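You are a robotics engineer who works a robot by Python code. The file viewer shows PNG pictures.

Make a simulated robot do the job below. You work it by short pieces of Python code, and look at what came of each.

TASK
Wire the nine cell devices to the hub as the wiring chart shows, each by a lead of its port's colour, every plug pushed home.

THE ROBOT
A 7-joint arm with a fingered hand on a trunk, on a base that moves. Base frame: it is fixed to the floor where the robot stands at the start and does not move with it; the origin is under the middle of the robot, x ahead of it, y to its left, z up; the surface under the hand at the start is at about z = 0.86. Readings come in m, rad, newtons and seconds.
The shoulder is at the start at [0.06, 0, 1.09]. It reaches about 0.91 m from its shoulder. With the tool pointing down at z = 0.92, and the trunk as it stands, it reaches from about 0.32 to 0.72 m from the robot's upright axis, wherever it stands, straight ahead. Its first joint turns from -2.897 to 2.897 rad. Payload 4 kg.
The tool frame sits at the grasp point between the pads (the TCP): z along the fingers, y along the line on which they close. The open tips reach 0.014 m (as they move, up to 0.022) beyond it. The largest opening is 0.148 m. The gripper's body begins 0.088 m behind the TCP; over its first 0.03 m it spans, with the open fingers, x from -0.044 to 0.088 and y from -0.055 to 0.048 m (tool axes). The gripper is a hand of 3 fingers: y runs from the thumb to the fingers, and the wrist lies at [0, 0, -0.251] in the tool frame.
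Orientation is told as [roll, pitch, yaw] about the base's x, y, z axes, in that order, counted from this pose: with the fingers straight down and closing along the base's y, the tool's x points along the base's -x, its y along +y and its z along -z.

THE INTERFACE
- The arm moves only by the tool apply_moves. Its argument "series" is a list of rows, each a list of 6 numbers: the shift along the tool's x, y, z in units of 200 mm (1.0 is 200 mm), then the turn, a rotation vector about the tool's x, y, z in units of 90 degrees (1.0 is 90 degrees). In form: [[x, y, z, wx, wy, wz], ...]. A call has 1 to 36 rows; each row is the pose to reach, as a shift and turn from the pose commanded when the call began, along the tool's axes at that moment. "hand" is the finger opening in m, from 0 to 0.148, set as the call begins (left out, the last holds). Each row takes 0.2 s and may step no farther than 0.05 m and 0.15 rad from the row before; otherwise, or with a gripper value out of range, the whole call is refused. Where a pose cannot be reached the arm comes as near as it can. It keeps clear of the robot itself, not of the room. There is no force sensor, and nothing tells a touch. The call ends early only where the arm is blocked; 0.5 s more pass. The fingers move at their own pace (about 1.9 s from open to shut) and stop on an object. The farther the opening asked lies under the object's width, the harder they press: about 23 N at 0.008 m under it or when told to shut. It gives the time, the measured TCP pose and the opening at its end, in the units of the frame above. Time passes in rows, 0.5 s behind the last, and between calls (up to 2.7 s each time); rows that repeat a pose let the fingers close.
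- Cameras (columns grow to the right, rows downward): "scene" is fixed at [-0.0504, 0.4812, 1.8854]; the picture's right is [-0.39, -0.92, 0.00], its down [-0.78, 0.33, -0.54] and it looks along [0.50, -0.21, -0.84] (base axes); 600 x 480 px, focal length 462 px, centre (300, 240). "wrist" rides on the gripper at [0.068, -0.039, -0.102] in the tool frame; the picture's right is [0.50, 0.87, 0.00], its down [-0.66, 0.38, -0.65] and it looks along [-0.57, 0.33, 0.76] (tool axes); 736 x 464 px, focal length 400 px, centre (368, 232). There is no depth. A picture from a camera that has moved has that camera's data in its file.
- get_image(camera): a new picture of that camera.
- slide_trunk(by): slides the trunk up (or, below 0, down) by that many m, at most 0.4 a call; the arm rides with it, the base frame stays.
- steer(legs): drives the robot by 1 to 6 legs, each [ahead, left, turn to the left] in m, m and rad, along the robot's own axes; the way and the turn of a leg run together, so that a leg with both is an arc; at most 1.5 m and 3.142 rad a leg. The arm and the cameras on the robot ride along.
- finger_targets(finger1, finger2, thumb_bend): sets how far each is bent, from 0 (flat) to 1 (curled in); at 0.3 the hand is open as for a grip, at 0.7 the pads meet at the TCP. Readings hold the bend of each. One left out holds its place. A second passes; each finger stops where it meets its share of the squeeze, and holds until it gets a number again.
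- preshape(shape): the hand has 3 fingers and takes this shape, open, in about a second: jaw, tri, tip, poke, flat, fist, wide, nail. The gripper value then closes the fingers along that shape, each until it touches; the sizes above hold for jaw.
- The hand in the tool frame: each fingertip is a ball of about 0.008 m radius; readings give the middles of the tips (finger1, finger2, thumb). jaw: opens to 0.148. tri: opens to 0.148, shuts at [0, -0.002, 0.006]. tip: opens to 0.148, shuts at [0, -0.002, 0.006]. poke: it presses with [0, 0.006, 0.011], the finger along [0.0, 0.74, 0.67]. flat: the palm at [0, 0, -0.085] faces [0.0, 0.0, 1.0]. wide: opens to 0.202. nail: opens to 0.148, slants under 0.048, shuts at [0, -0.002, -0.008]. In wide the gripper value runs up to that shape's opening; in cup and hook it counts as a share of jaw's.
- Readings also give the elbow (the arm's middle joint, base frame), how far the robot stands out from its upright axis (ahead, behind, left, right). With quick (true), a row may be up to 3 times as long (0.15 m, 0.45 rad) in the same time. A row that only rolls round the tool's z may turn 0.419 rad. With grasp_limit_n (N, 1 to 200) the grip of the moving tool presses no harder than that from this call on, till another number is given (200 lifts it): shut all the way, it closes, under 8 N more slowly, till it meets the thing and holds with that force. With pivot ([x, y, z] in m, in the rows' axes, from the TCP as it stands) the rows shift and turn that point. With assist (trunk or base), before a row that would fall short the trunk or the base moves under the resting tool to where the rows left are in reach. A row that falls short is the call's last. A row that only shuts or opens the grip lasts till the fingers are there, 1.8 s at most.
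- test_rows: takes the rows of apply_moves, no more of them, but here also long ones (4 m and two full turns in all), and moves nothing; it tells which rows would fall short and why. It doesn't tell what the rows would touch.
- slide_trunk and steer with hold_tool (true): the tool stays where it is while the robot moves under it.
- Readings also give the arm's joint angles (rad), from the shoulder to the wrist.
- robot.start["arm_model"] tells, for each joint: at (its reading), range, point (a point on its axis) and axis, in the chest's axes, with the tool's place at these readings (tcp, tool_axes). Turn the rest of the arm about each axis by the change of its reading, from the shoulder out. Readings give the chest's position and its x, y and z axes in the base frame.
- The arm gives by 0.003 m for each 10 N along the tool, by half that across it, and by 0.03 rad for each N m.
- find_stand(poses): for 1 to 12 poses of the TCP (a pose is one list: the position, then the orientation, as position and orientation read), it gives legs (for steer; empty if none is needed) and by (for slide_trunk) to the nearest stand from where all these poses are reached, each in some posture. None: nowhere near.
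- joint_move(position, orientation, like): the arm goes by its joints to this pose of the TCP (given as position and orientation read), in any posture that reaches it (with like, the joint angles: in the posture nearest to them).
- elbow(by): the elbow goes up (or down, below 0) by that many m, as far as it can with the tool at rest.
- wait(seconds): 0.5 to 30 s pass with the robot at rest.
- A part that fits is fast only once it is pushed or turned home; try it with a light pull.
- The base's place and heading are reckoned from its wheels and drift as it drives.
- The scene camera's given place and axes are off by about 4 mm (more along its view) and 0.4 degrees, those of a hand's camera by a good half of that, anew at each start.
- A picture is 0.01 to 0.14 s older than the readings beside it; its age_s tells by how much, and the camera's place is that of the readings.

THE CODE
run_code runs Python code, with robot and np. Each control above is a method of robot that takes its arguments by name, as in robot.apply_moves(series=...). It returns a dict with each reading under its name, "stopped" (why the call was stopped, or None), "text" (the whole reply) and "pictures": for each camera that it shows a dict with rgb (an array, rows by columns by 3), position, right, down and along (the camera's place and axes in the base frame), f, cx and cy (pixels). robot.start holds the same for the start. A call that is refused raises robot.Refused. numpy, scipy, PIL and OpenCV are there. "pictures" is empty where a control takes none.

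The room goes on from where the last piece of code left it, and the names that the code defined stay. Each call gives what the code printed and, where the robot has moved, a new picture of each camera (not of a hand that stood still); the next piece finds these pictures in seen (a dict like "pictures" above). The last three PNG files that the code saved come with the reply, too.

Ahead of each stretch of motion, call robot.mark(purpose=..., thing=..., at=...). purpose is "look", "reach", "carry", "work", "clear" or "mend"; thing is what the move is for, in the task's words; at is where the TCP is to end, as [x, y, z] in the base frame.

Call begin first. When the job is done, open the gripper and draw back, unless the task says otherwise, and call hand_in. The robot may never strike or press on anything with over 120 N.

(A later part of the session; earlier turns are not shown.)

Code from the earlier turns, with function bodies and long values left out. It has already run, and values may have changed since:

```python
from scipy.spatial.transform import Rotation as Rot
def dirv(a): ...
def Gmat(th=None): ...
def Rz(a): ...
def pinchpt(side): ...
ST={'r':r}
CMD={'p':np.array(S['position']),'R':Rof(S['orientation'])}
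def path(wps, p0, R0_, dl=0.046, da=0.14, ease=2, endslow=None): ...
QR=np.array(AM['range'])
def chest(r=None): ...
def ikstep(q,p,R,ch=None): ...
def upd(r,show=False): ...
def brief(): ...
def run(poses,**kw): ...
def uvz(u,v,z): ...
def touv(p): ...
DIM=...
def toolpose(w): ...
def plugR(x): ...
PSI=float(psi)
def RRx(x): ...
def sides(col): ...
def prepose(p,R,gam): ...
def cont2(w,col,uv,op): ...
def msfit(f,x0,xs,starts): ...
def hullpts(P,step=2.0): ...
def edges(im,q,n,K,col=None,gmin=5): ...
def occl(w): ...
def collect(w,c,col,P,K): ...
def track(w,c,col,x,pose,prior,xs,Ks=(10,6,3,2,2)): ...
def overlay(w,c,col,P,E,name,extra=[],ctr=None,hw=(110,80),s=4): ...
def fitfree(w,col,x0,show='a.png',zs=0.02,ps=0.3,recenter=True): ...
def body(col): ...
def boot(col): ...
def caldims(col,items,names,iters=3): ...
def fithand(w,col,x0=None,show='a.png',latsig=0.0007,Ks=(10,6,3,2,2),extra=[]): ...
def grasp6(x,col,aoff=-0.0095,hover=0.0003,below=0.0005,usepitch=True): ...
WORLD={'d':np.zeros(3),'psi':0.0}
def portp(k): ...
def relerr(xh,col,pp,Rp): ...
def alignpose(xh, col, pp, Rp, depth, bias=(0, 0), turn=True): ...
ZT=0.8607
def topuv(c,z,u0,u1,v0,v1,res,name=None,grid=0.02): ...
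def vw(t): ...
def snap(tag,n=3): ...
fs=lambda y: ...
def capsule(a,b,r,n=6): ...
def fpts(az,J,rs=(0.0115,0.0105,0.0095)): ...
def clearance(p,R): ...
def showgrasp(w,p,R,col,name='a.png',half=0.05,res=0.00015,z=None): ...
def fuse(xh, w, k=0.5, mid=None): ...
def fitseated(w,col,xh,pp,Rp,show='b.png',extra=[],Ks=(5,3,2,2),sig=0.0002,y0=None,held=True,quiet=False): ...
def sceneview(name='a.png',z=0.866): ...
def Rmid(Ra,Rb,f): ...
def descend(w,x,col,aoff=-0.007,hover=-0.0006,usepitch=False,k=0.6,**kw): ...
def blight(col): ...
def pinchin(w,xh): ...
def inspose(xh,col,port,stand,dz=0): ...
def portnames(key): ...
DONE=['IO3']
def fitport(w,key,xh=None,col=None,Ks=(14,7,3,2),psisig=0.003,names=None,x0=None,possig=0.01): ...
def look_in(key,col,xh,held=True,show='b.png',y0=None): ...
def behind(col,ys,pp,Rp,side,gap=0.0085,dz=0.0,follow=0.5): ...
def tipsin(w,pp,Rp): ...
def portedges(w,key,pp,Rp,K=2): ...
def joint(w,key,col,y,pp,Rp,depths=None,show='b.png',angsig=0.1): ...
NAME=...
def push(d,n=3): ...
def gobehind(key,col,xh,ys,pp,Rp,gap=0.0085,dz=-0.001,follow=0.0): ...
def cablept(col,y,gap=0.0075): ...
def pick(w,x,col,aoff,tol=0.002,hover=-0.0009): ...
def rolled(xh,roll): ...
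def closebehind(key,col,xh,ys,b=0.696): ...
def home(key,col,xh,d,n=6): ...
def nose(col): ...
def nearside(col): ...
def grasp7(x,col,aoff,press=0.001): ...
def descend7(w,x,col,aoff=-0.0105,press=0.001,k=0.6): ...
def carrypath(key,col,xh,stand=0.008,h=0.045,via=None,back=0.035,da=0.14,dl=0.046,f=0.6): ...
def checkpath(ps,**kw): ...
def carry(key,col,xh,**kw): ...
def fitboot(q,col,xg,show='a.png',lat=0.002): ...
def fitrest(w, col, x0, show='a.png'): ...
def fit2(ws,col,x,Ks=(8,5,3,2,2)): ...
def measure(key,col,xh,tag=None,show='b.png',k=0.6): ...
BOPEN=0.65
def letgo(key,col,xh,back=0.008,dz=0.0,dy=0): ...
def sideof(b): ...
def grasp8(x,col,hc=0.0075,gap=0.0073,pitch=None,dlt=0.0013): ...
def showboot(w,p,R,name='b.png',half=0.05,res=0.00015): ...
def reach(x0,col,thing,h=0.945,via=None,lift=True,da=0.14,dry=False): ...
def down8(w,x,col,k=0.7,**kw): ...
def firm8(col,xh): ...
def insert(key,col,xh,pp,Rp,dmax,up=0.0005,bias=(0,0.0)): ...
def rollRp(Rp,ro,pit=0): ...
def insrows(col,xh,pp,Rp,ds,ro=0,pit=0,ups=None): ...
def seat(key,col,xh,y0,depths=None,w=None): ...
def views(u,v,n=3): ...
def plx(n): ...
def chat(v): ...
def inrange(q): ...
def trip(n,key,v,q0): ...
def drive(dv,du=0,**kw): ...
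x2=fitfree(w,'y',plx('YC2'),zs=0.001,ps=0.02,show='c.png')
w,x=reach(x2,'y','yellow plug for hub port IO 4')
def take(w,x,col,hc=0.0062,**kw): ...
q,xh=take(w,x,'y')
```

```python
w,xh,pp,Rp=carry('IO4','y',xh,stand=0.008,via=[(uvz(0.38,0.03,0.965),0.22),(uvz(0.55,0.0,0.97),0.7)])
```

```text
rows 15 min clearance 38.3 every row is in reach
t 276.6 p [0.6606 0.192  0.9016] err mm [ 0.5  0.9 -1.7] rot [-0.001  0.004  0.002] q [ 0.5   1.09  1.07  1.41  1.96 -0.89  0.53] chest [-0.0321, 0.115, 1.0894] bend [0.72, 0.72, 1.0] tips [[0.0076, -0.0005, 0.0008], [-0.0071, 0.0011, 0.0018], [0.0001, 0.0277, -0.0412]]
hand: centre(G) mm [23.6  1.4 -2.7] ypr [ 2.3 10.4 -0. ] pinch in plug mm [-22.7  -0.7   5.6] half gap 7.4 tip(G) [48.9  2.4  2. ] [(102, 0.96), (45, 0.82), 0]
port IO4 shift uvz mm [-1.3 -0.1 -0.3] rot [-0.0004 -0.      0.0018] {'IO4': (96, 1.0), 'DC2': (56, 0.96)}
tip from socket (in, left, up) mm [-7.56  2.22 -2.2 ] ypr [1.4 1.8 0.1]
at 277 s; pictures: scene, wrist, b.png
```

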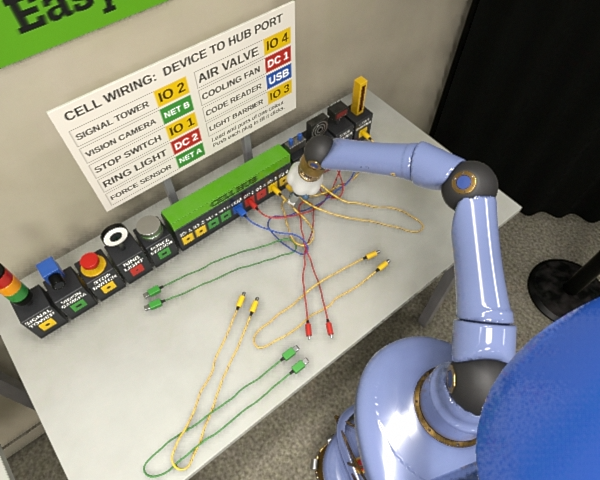

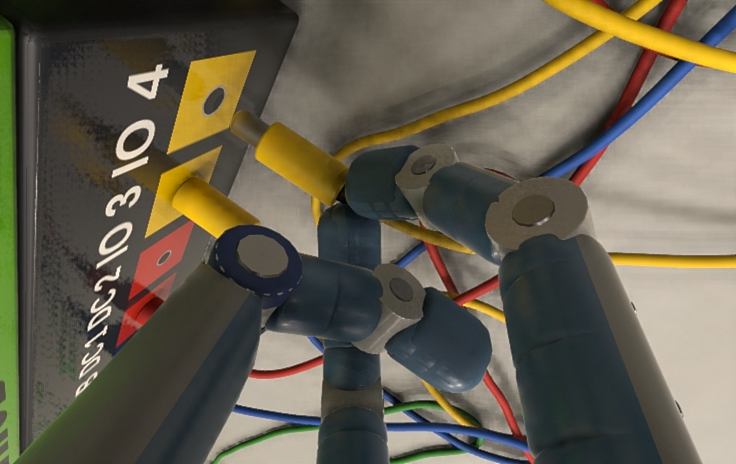

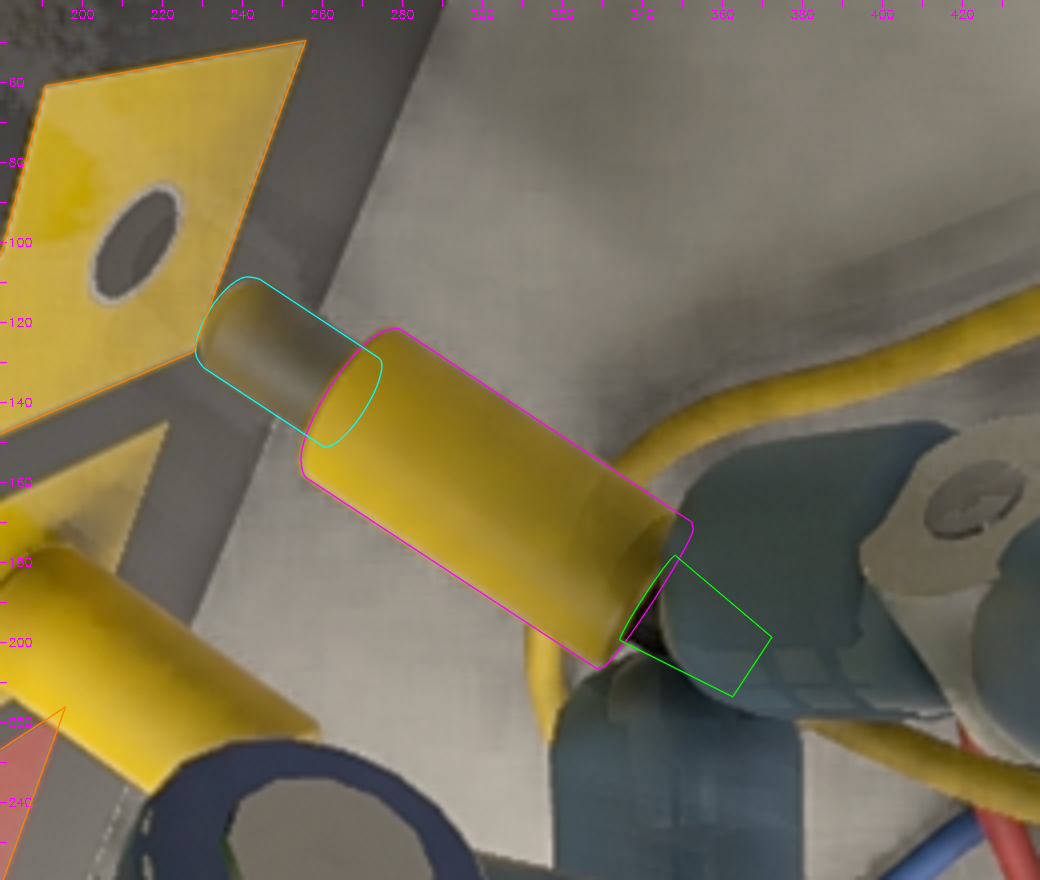

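```python
WORLD['d']=np.array(WORLD['d'])+Rz(PSI)@np.array([-0.0008,0,-0.0002])
insert('IO4','y',xh,pp,Rp,0.0125)
w,ys,pp,Rp=seat('IO4','y',xh,[(0.006,0.0),(0.009,0.0),(0.0118,0)]);print('cable',(cablept('y',ys)*1e3).round(1))
```

```text
clearance {'f1': 33.6, 'f2': 32.3, 'th': 15.9, 'cam': 54.8, 'palm': 25.1}
rows 6 min clearance 15.9 every row is in reach
t 278.2 p [0.6775 0.1955 0.9076] err mm [-2.4  0.1 -0. ] rot [ 0.002 -0.003  0.004] q [ 0.44  1.13  1.07  1.28  2.   -0.96  0.48] chest [-0.0332, 0.1161, 1.0893] bend [0.71, 0.72, 1.0] tips [[0.007, 0.0022, 0.0014], [-0.0062, 0.0031, 0.0016], [-0.0004, 0.0278, -0.0423]]
port IO4 shift uvz mm [ 0.8 -0.8 -0.3] rot [-0.      0.0001 -0.0001] {'IO4': (66, 0.98)}
seated: depth mm 6.3 of 11.8 off [-0. -0.] ypr [ 0.4  5.5 -0. ] pinch in plug [-21.7  -1.2  10. ] [(98, 0.94), (26, 0.65), 0]
joint: depth 6.22 off [-0.07 -0.04] ypr [ 0.3  5.1 -0. ] port shift [ 0.   0.  -0.1] cost 16.2 [97, 26, 0] {'IO4': 96}
tips [[-41.9, -8.2, 6.4], [-42.1, 5.0, 5.8]]
cable [-40.7  -0.3  -3.7]
at 278 s; pictures: scene, wrist, b.png
```

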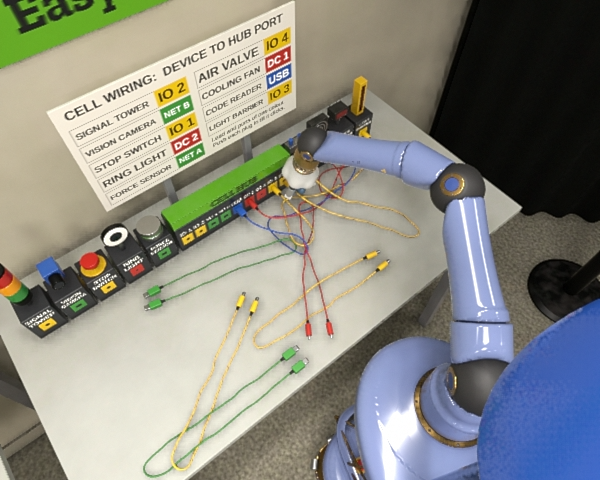

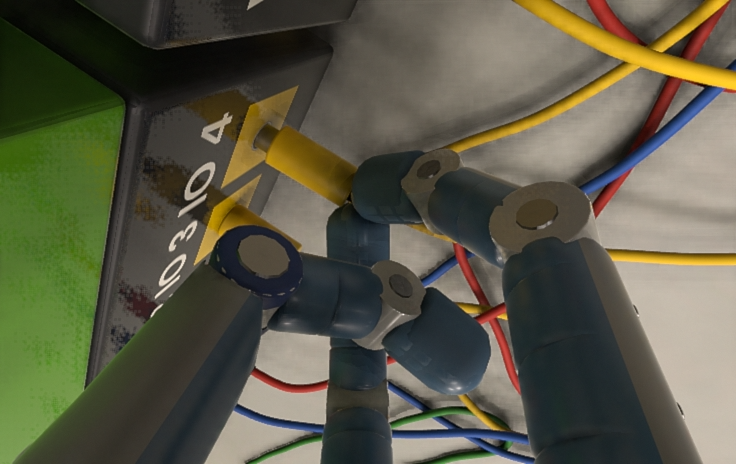

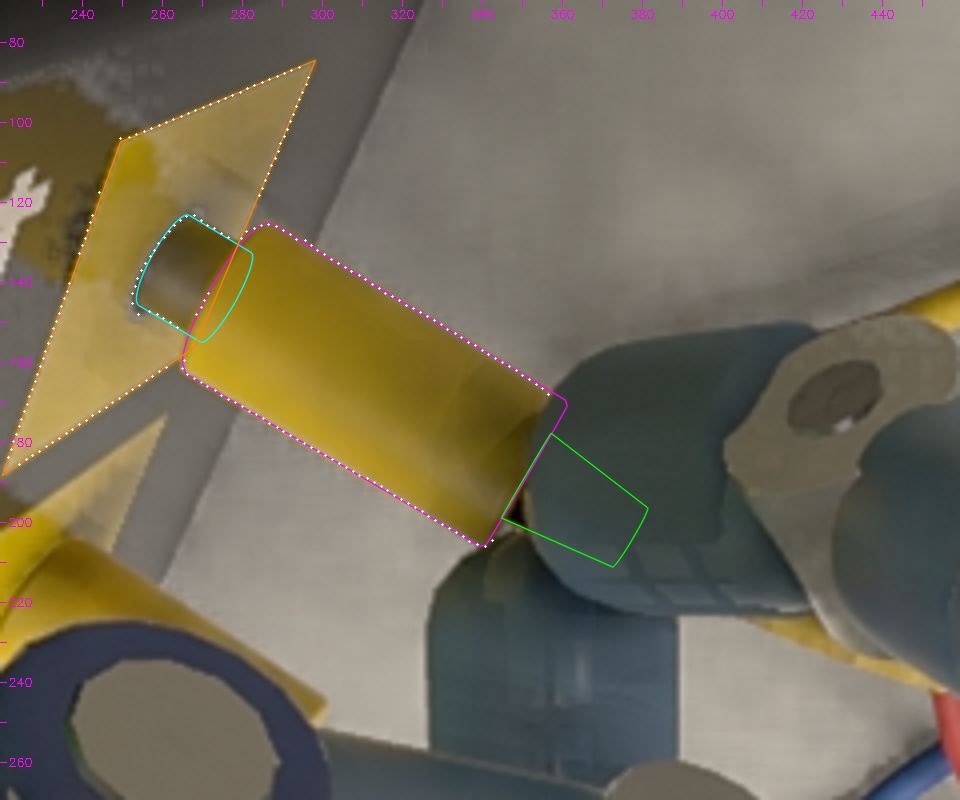

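```python
upd(robot.finger_targets(finger1=BOPEN,finger2=BOPEN));brief()
w,ys,pp,Rp=seat('IO4','y',xh,[(0.006,0.0),(0.006,0.09)])
print('cable',(cablept('y',ys)*1e3).round(1),'first contact would be',(Rp.T@(pinchpt(0.0103)-pp)*1e3).round(1))
```

```text
t 279.5 p [0.6807 0.195  0.9075] err mm [ 0.8 -0.4 -0.1] rot [ 0.001 -0.006  0.001] q [ 0.44  1.13  1.07  1.28  1.99 -0.96  0.48] chest [-0.0323, 0.1158, 1.0894] bend [0.65, 0.65, 1.0] tips [[0.0151, 0.0086, 0.0062], [-0.015, 0.0094, 0.0056], [-0.0002, 0.028, -0.0408]]
port IO4 shift uvz mm [ 1.3 -0.   0.2] rot [-0.      0.0001 -0.0004] {'IO4': (68, 1.0)}
seated: depth mm 6.1 of 11.8 off [-0. -0.] ypr [ 1.1  5.  -0. ] pinch in plug [-24.8  -0.6   3.7] [(103, 0.98), (26, 0.69), (30, 0.73)]
joint: depth 6.13 off [-0.08 -0.05] ypr [ 0.9  4.8 -0. ] port shift [ 0.  -0.  -0.1] cost 24.1 [103, 26, 30] {'IO4': 100}
tips [[-44.6, -16.5, -0.2], [-44.3, 13.6, -0.1]]
cable [-40.8  -0.7  -3.5] first contact would be [-41.6  -1.5   0.8]
at 279 s; pictures: scene, wrist, b.png
```

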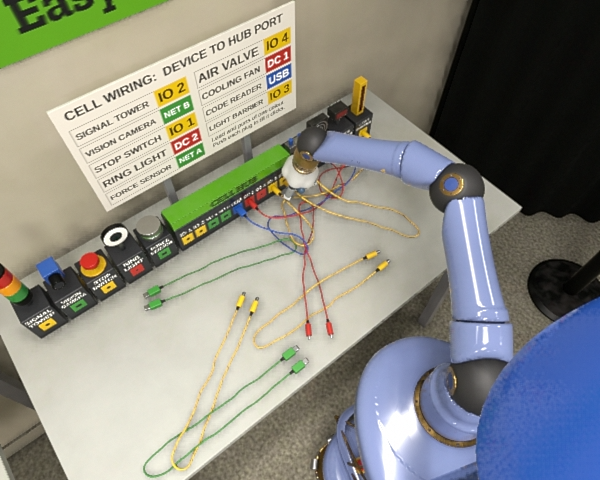

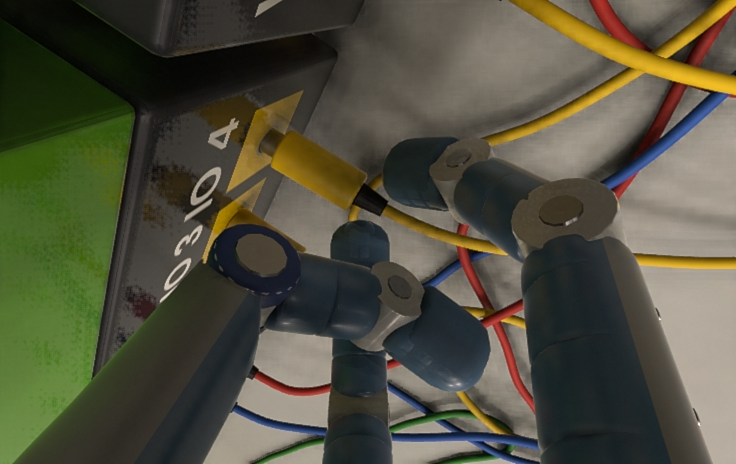

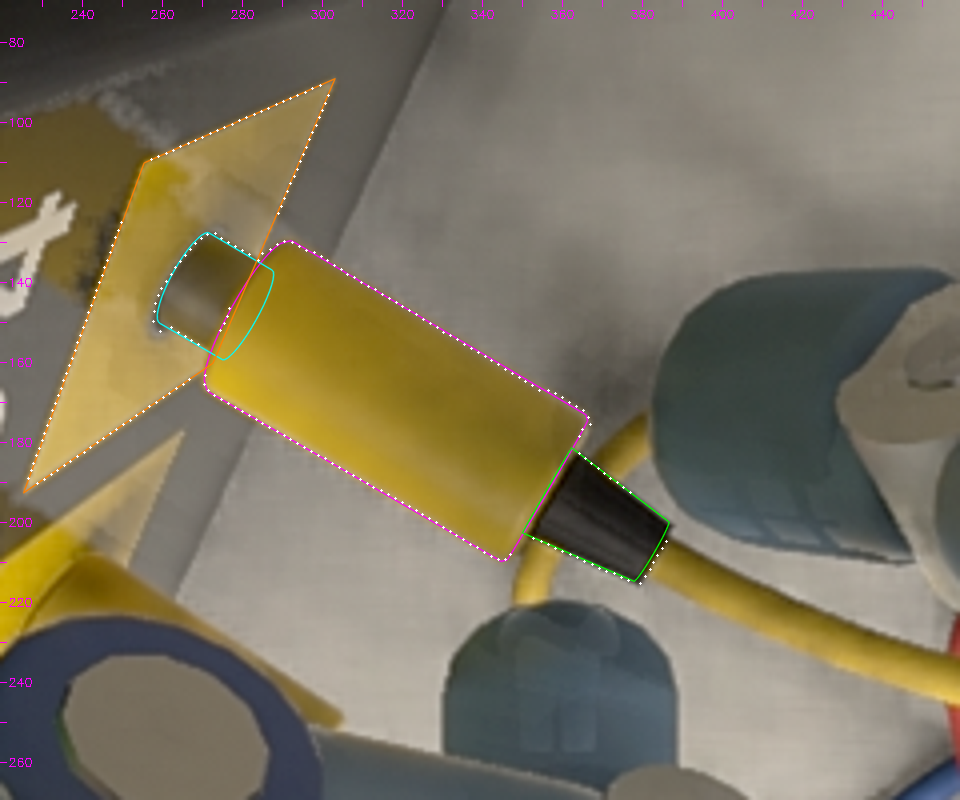

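```python
def retake(key,col,xh,ys,pp,Rp,dz=-0.0008,b=0.85,gap=0.008):
    d=cablept(col,ys,gap=gap)+[0,0,dz]-Rp.T@(pinchpt(0.0103)-pp);print(d*1e3)
    globals()['Rp']=Rp
    robot.mark(purpose='work',thing='plug into '+NAME[key],at=list(map(float,CMD['p']+CMD['R']@Rp@d)))
    push(d,2)
    upd(robot.finger_targets(finger1=b,finger2=b));brief()
    w,ys,pp,Rp=seat(key,col,xh,[(ys[0],0.0),(ys[0]+0.002,0.0),(ys[0],0.06)]);print('cable',(cablept(col,ys)*1e3).round(1));return w,ys,pp,Rp
w,ys,pp,Rp=retake('IO4','y',xh,ys,pp,Rp)
```

```text
[ 0.2635  0.7796 -5.152 ]
t 280.3 p [0.6806 0.1961 0.9027] err mm [ 0.7 -0.1  0.2] rot [ 0.001 -0.006  0.001] q [ 0.43  1.14  1.06  1.27  1.99 -0.96  0.49] chest [-0.0323, 0.1158, 1.0894] bend [0.65, 0.65, 1.0] tips [[0.0151, 0.0086, 0.0062], [-0.015, 0.0094, 0.0056], [-0.0003, 0.028, -0.0383]]
t 281.3 p [0.6801 0.1954 0.9019] err mm [ 0.2 -0.8 -0.6] rot [ 0.    -0.002  0.004] q [ 0.43  1.14  1.06  1.28  1.99 -0.96  0.49] chest [-0.0325, 0.1157, 1.0894] bend [0.71, 0.71, 1.0] tips [[0.0083, 0.002, 0.0025], [-0.0073, 0.0025, 0.0016], [-0.0003, 0.0276, -0.0413]]
port IO4 shift uvz mm [-0.3  0.8  0.2] rot [-0.      0.0001 -0.0003] {'IO4': (68, 1.0)}
seated: depth mm 6.6 of 11.8 off [0.1 0. ] ypr [-2.3 -1.6 -0. ] pinch in plug [-20.5  -2.5  -1.1] [(95, 0.89), (25, 0.56), (17, 0.88)]
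joint: depth 6.44 off [0.12 0.07] ypr [-1.7 -1.9 -0. ] port shift [-0.1 -0.1  0.3] cost 27.1 [95, 25, 18] {'IO4': 102}
tips [[-39.5, -8.5, -0.6], [-39.6, 7.1, -0.0]]
cable [-40.6   1.3   1.4]
at 281 s; pictures: scene, wrist, b.png
```

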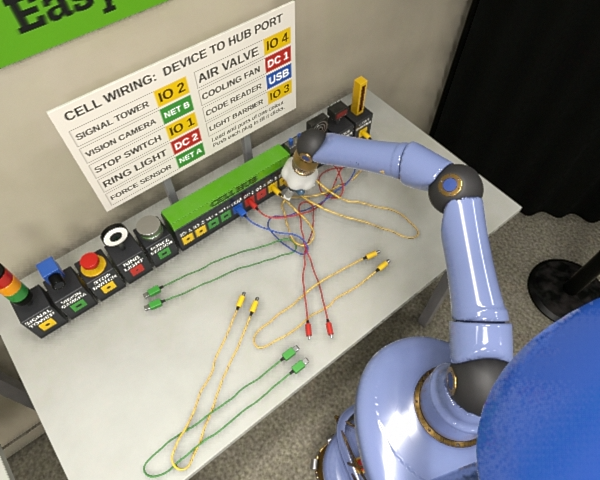

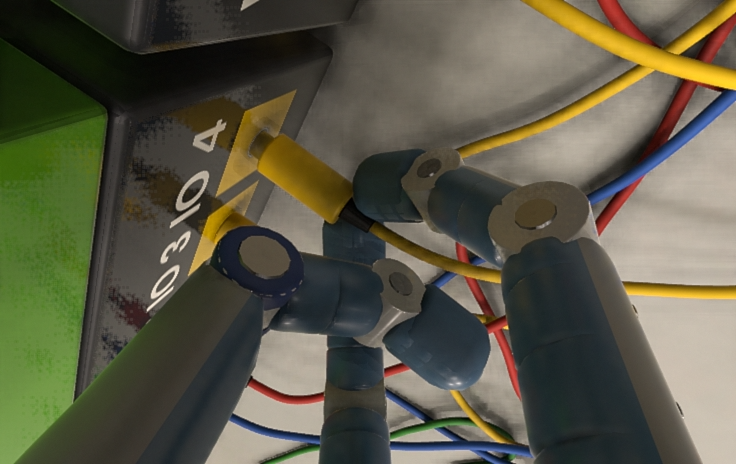

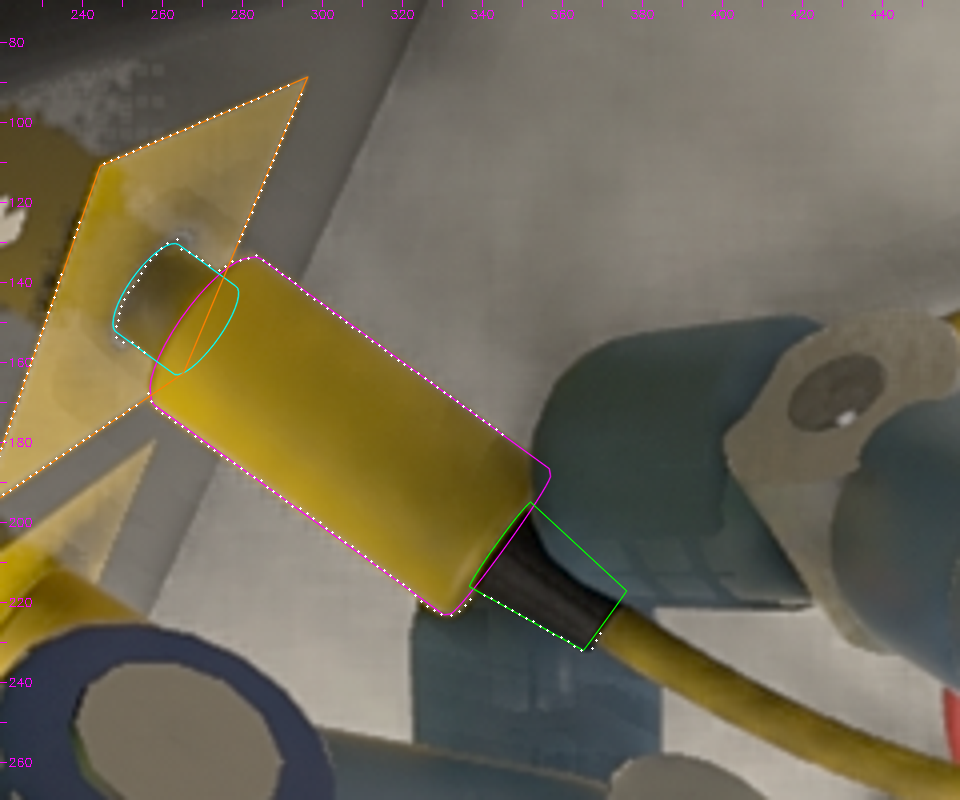

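```python
w,ys,pp,Rp=home('IO4','y',xh,[0.012,-0.0004,0.0006],5)
```

```text
t 282.6 p [0.6858 0.1976 0.9029] err mm [-5.8 -1.3 -0.2] rot [-0.001  0.005  0.001] q [ 0.4   1.16  1.06  1.21  2.   -0.99  0.46] chest [-0.0345, 0.1151, 1.0893] bend [0.7, 0.7, 1.0] tips [[0.0079, 0.007, 0.0026], [-0.0077, 0.008, 0.003], [-0.0003, 0.0276, -0.0413]]
port IO4 shift uvz mm [ 0.8 -0.5  0.2] rot [-0.      0.0001 -0.0002] {'IO4': (53, 1.0)}
seated: depth mm 8.0 of 11.8 off [0. 0.] ypr [ 0.5 -1.8  0. ] pinch in plug [-19.   -1.1  -2.8] [(97, 0.96), (21, 0.57), (18, 0.83)]
joint: depth 7.96 off [0.07 0.03] ypr [ 0.7 -1.7  0. ] port shift [-0.  -0.   0.1] cost 24.0 [96, 21, 18] {'IO4': 76}
tips [[-36.7, -9.2, -1.3], [-36.9, 6.4, -2.2]]
cable [-39.1  -0.4   1.2]
at 283 s; pictures: scene, wrist, b.png
```

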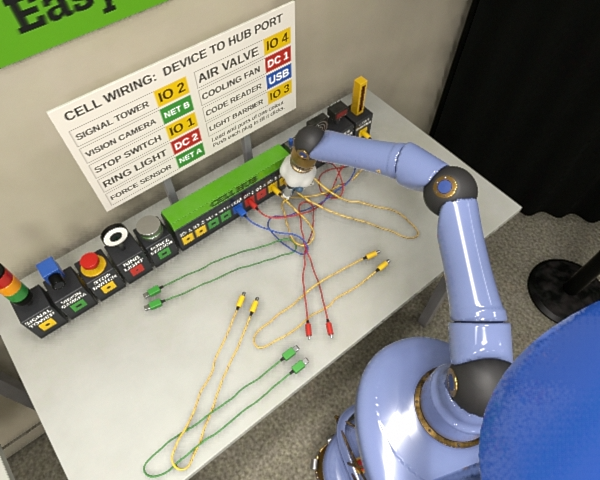

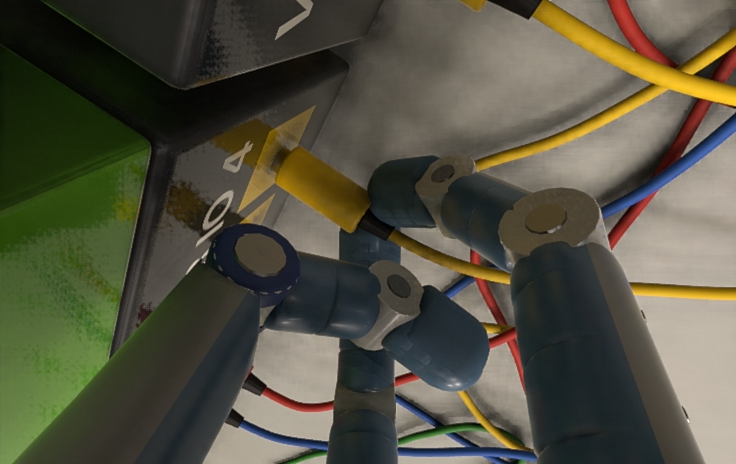

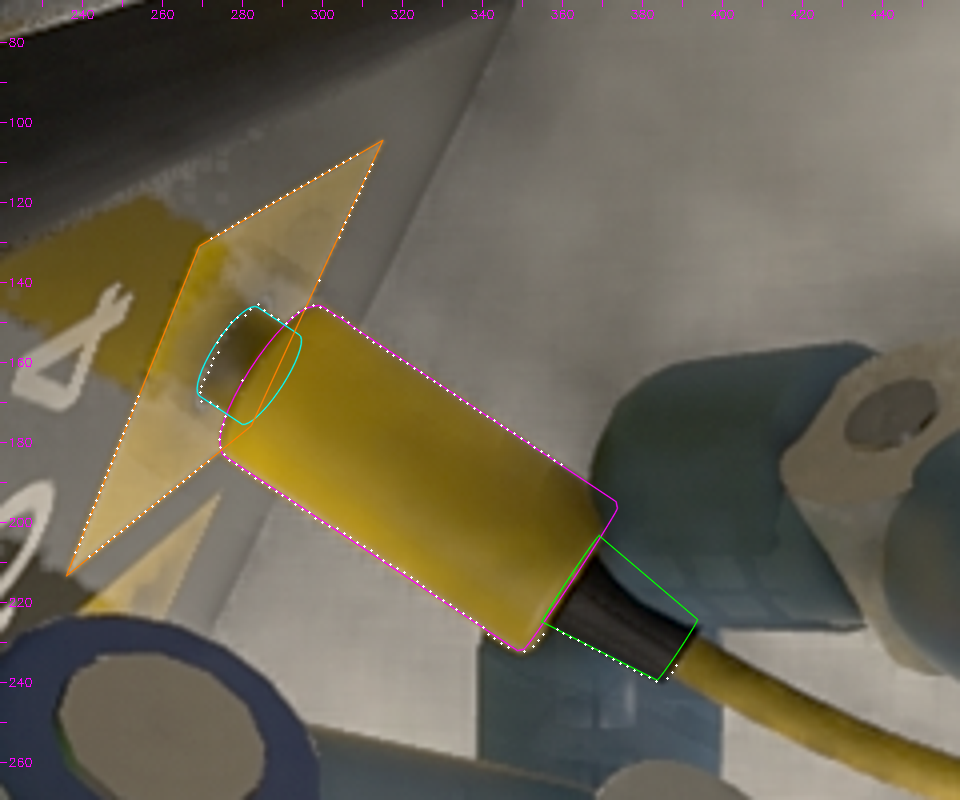

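```python
w,ys,pp,Rp=home('IO4','y',xh,[0.004,0.0004,-0.0003],3)
```

```text
t 283.6 p [0.6906 0.1991 0.9023] err mm [-4.7 -1.2 -0.5] rot [-0.001  0.005  0.001] q [ 0.39  1.17  1.06  1.19  2.   -0.99  0.45] chest [-0.0343, 0.1151, 1.0893] bend [0.7, 0.7, 1.0] tips [[0.0087, 0.0085, 0.0026], [-0.0067, 0.0075, 0.003], [-0.0003, 0.0276, -0.0413]]
port IO4 shift uvz mm [ 0.3 -0.7  0.8] rot [0.     0.     0.0001] {'IO4': (47, 1.0)}
seated: depth mm 11.5 of 11.8 off [0. 0.] ypr [-3.4  2.4  0. ] pinch in plug [-18.9  -3.   -1.4] [(88, 0.84), 0, (18, 0.83)]
joint: depth 11.33 off [0.1  0.05] ypr [-1.7  0.7  0. ] port shift [ 0.2  0.4 -0.4] cost 21.5 [86, 0, 19] {'IO4': 68}
tips [[-34.0, -9.0, -2.3], [-32.4, 6.3, -2.4]]
cable [-35.7   1.1  -0.4]
at 284 s; pictures: scene, wrist, b.png
```

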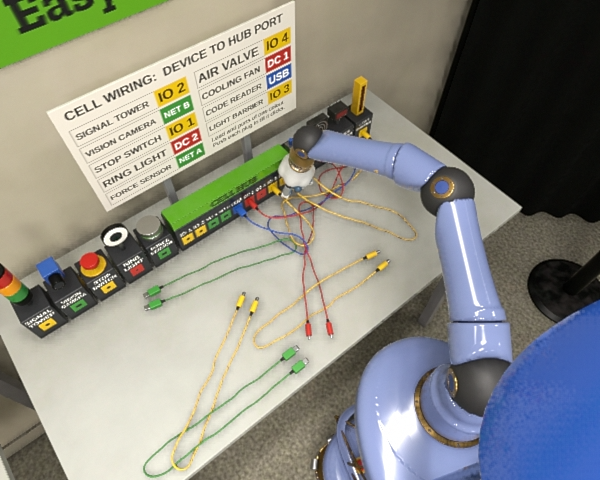

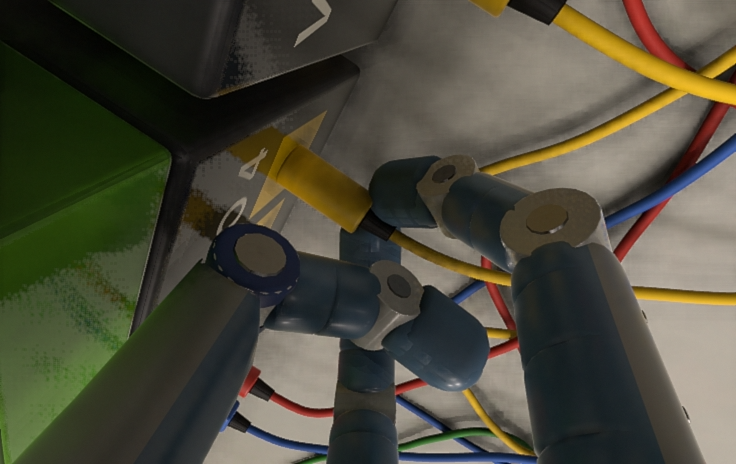

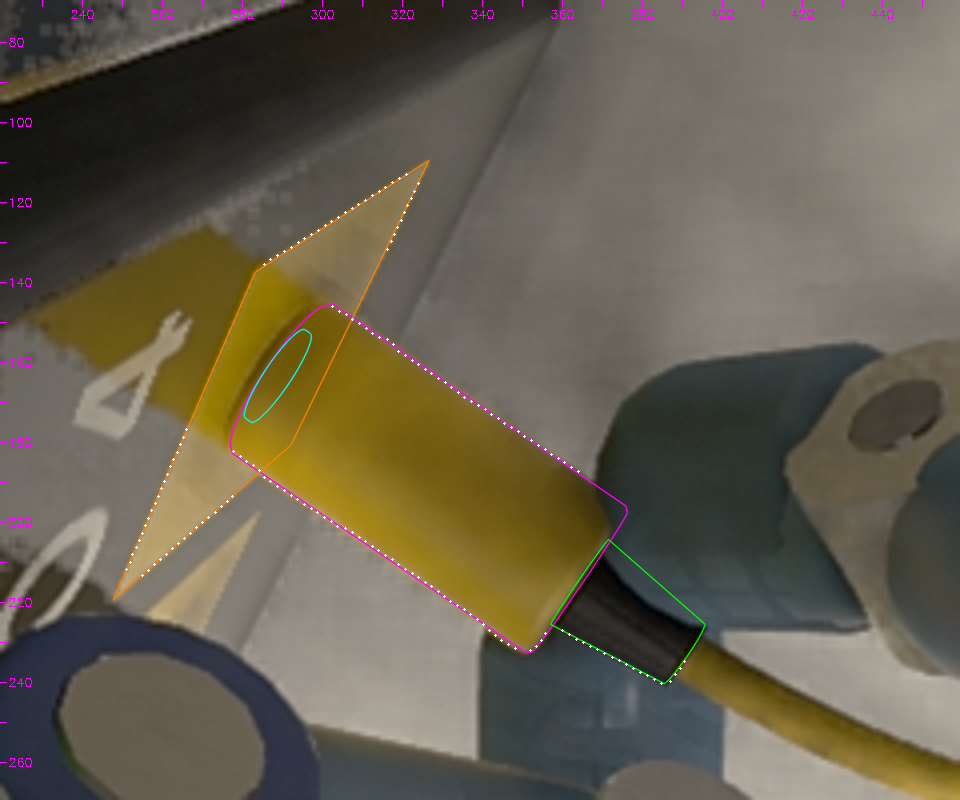

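```python
def finish(key,col,xh,extra=0.0015,back=0.011,dz=0.0,dy=0):
    Rs=CMD['R']@Rp;p0_=CMD['p'].copy()
    robot.mark(purpose='work',thing='plug into '+NAME[key],at=list(map(float,p0_+Rs@[extra,0,0])))
    ds=([[extra,0,0]] if extra else [])+[[-back*0.45,dy/2,dz/2],[-back,dy,dz]]
    run([(p0_+Rs@np.array(d),CMD['R']) for d in ds])
    robot.mark(purpose='clear',thing='plug in '+NAME[key],at=list(map(float,CMD['p'])))
    upd(robot.finger_targets(finger1=BOPEN,finger2=BOPEN));brief()
    return seat(key,col,xh,[(DIM[col]['nl']-0.0003,0.0)])
w,ys,pp,Rp=finish('IO4','y',xh,back=0.011,dz=-0.001)
sc=sceneview('c.png')
```

```text
t 284.7 p [0.6853 0.198  0.9006] err mm [ 0.6  0.5 -1.1] rot [ 0.001 -0.003  0.002] q [ 0.41  1.15  1.06  1.24  1.99 -0.97  0.48] chest [-0.0311, 0.1161, 1.0896] bend [0.71, 0.71, 1.0] tips [[0.0083, 0.002, 0.0018], [-0.0085, 0.0037, 0.0024], [-0.0001, 0.0279, -0.0411]]
t 285.9 p [0.6855 0.1981 0.9024] err mm [0.8 0.6 0.7] rot [ 0.    -0.002  0.003] q [ 0.41  1.15  1.06  1.24  1.99 -0.97  0.47] chest [-0.0331, 0.1165, 1.089] bend [0.65, 0.65, 1.0] tips [[0.0149, 0.0089, 0.0057], [-0.015, 0.0088, 0.0061], [0.0, 0.0281, -0.0383]]
port IO4 shift uvz mm [ 1.1 -1.1  0.6] rot [ 0.      0.0001 -0.0002] {'IO4': (60, 0.97)}
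seated: depth mm 11.4 of 11.8 off [0.1 0. ] ypr [-4.3  3.8 -0. ] pinch in plug [-23.9  -2.8  -4. ] [(95, 0.85), 0, (39, 0.72)]
joint: depth 11.33 off [0.14 0.09] ypr [-3.3  3.3 -0. ] port shift [0.  0.1 0. ] cost 19.6 [94, 0, 39] {'IO4': 87}
tips [[-38.7, -14.9, -6.2], [-37.3, 14.9, -6.7]]
at 286 s; pictures: scene, wrist, b.png, c.png
```

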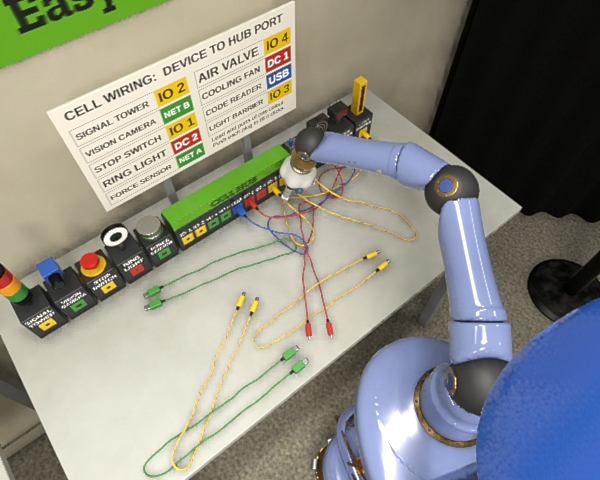

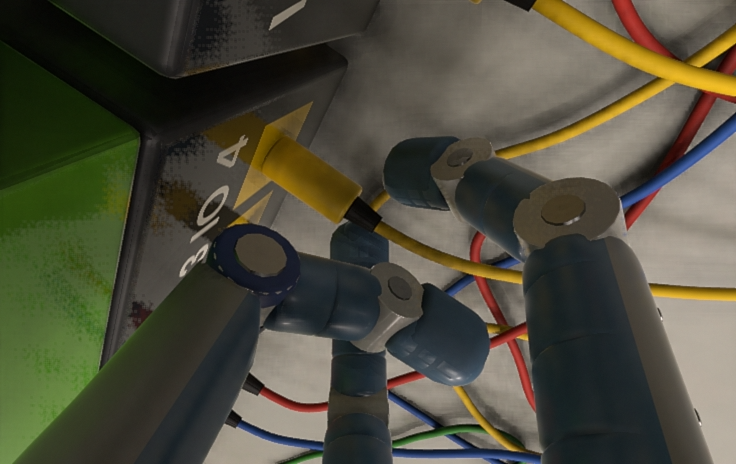

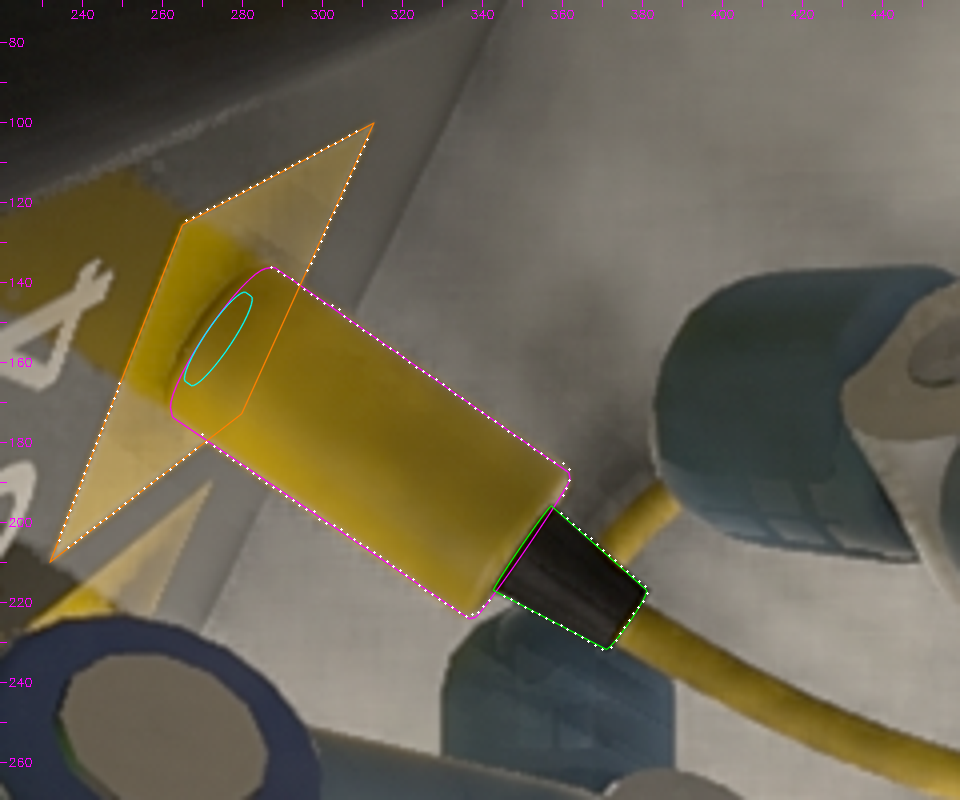

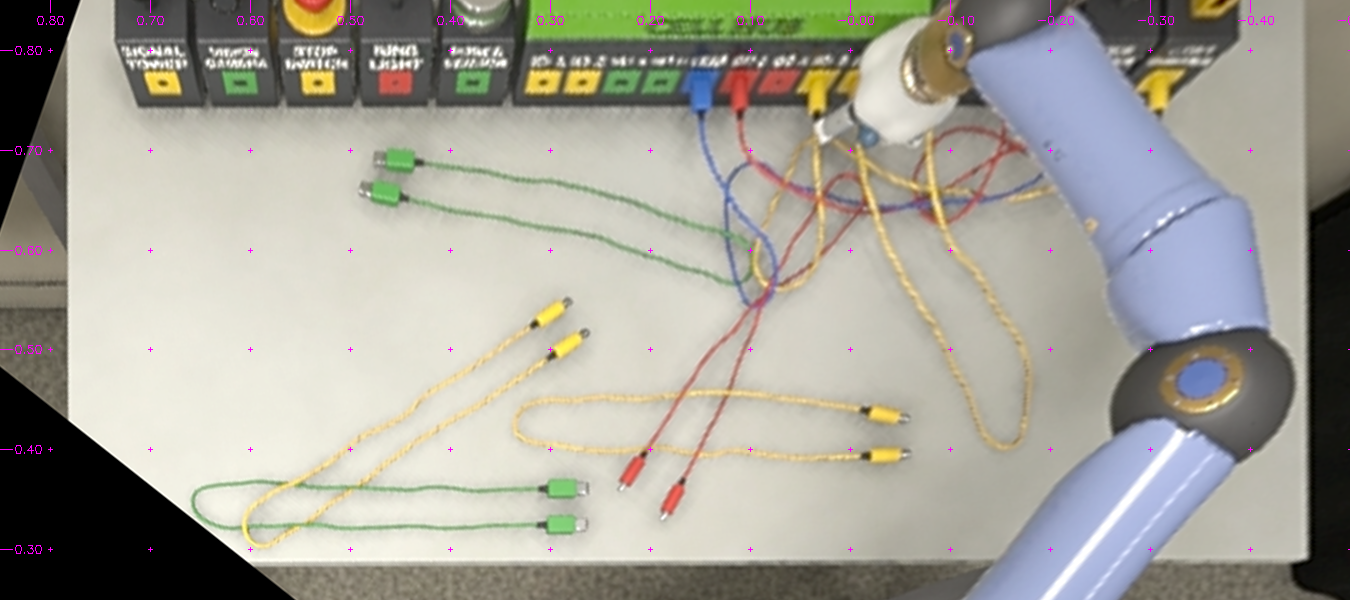

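```python
DONE.append('IO4')
x0=plx('RB1');_,ps=reach(x0,'r','red plug for hub port DC 2',dry=True)
q=np.array(ST['r']['joint angles']);ch=chest()
for p_,R_ in ps[::3]+[ps[-1]]:
    q,e=ikstep(q,p_,R_,ch);print(touv(p_).round(3),q.round(2),round(e,4))
print(QR.T)
```

```text
rows 22 min clearance 16.4 every row is in reach
[0.707 0.01  0.915] [ 0.43  1.12  1.08  1.26  2.01 -0.98  0.48] 0.0
[0.661 0.027 0.936] [ 0.6   1.08  1.21  1.47  2.05 -0.97  0.19] 0.0
[0.617 0.058 0.942] [ 0.72  1.13  1.37  1.6   2.08 -1.03 -0.17] 0.0
[0.574 0.091 0.945] [ 0.76  1.21  1.49  1.68  2.1  -1.14 -0.51] 0.0
[0.529 0.121 0.944] [ 0.76  1.28  1.57  1.75  2.12 -1.27 -0.82] 0.0
[0.484 0.15  0.934] [ 0.72  1.35  1.61  1.81  2.12 -1.39 -1.09] 0.0
[0.438 0.179 0.918] [ 0.65  1.41  1.63  1.89  2.1  -1.49 -1.33] 0.0001
[0.408 0.199 0.905] [ 0.59  1.44  1.62  1.95  2.08 -1.53 -1.48] 0.0
[0.408 0.199 0.905] [ 0.59  1.44  1.62  1.95  2.08 -1.53 -1.48] 0.0
[[-2.8623 -1.4661 -2.5656  0.0349 -2.8623 -2.0071 -3.002 ]
 [ 2.8623  2.0595  2.5656  2.5656  2.8623  2.0071  3.002 ]]
at 286 s; pictures: scene, wrist
```

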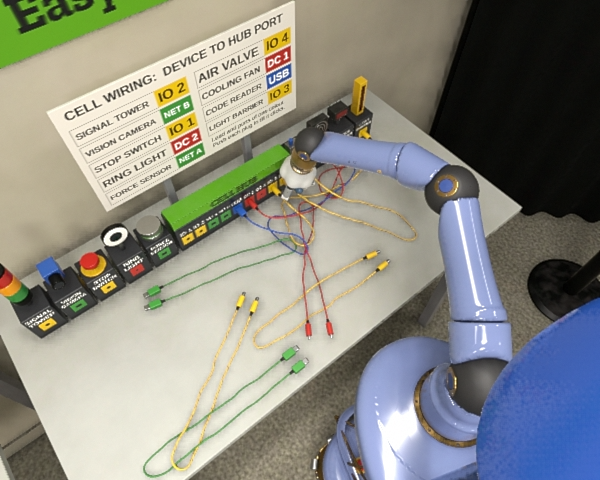

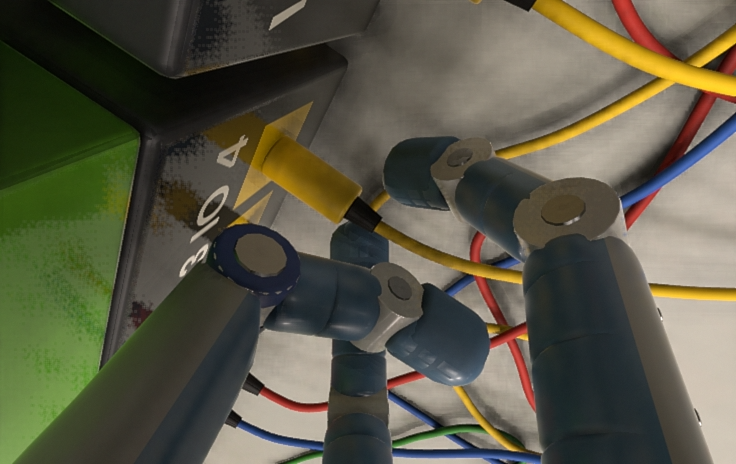

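```python
w,x=reach(x0,'r','red plug for hub port DC 2')
x=fitrest(w,'r',x);p,R=grasp8(x,'r');showboot(w,p,R)
```

```text
rows 22 min clearance 16.4 every row is in reach
t 290.8 p [0.3429 0.298  0.9049] err mm [ 1.1 -0.8  0. ] rot [-0.001 -0.004  0.   ] q [ 0.59  1.36  1.56  1.95  2.12 -1.46 -1.52] chest [-0.0333, 0.1157, 1.0906] bend [0.65, 0.65, 1.0] tips [[0.0149, 0.0089, 0.0057], [-0.015, 0.0088, 0.0061], [0.0, 0.0276, -0.0379]]
plug r [0.3044 0.3114 0.8678] above rest mm 0.4 yaw 2.805 pitch,roll deg [ 0.1 -0. ] [(100, 0.95), (22, 0.91), (30, 0.77)]
plug r [0.3045 0.3115 0.868 ] [0.3756 0.2206 0.868 ] yaw 2.790 pitch,roll deg [ 1.9 -0. ] [(102, 0.94), (23, 0.91), (30, 0.77)]
at 291 s; pictures: scene, wrist, a.png, b.png
```

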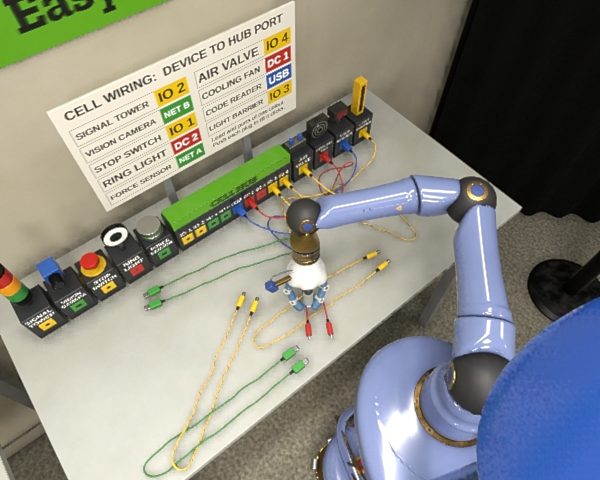

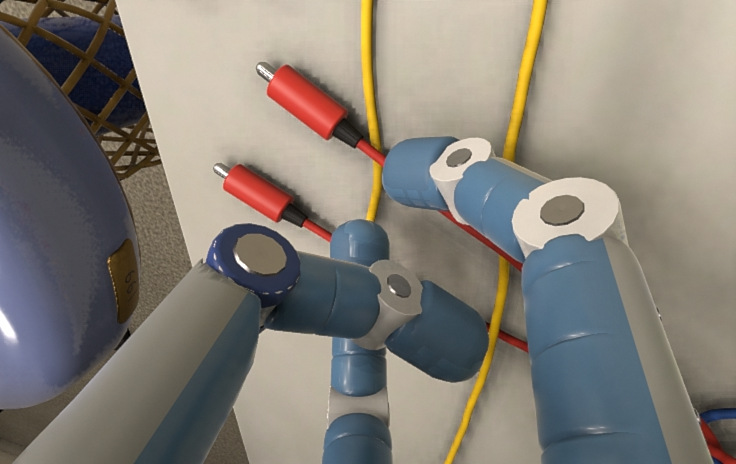

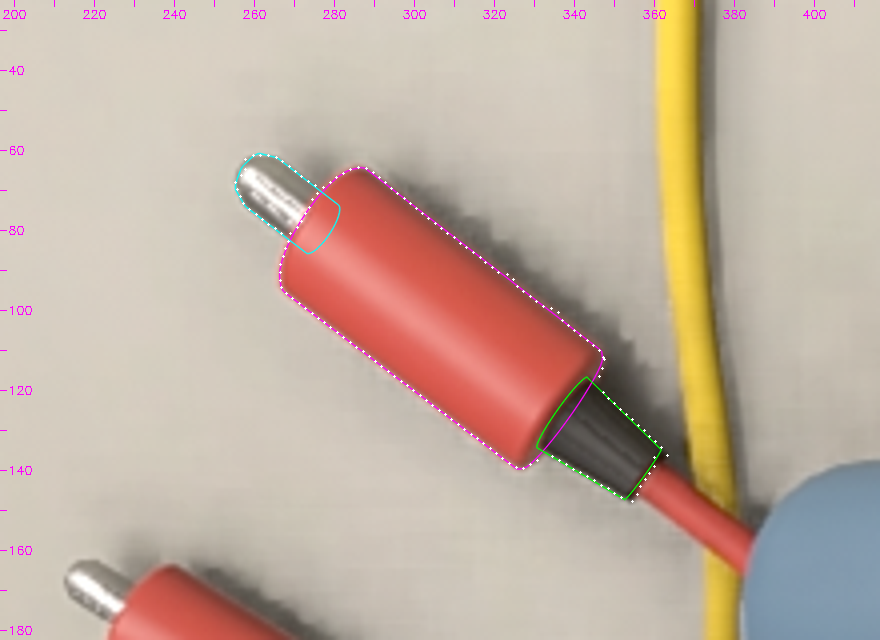

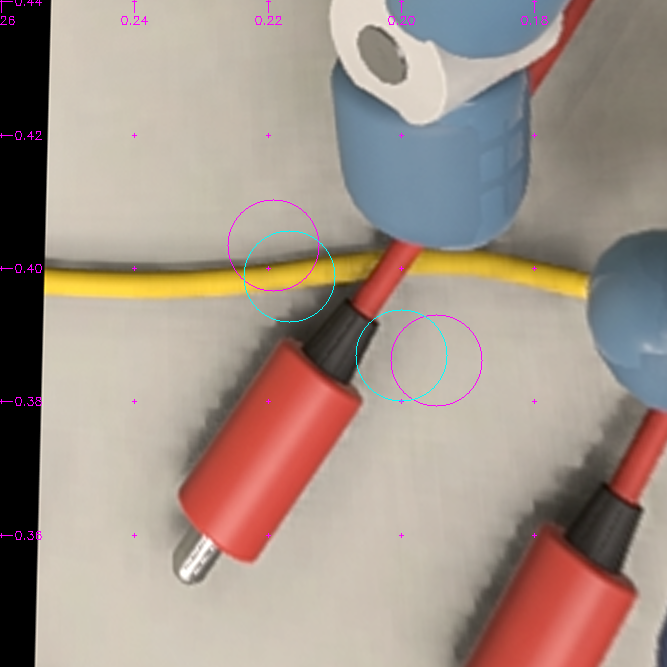

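```python
x[4]=0;x[2]=ZT+0.0070
p,R=grasp8(x,'r',hc=0.0066);tp,tR=toolpose(w);p=p+(w['cp']-tp)*0.7;f=dirv(x[3])
ps=path([(p+0.013*f+[0,0,0.014],R),(p+0.017*f+[0,0,0.0035],R)],CMD['p'],CMD['R'],dl=0.02,ease=1,endslow=1)
ps+=[(p+a*f+[0,0,h],R) for a,h in((0.015,0.0013),(0.009,0.0011),(0.003,0.0009),(0,0))]
print(len(ps));run(ps)
q=snap('at');tp,tR=toolpose(q);e=Rot.from_matrix(Gmat().T@tR.T@RRx(x)).as_euler('ZYX')
xh=fitboot(q,'r',np.r_[tR.T@(x[:3]-tp),e[0],-e[1],e[2]],lat=0.01)
print('first contact at',(plugR(xh).T@(pinchpt(0.0103)-xh[:3])*1e3).round(1))
```

```text
8
t 292.7 p [0.3185 0.3073 0.8771] err mm [-2.5  1.   1.7] rot [0.002 0.004 0.004] q [ 0.59  1.4   1.51  2.02  2.07 -1.38 -1.43] chest [-0.0333, 0.1151, 1.0928] bend [0.66, 0.66, 1.0] tips [[0.0135, 0.0077, 0.0059], [-0.0137, 0.0083, 0.0041], [0.0, 0.0276, -0.0379]]
hand: centre(G) mm [14.7  0.1 -7.2] ypr [ 6.8 10.6 -0. ] pinch in plug mm [-18.8   2.2   2.4] half gap 13.6 tip(G) [36.7  2.7 -3.1] [(104, 1.0), (26, 0.88), (17, 0.82)]
first contact at [-16.6   1.9   2.2]
at 293 s; pictures: scene, wrist, a.png
```

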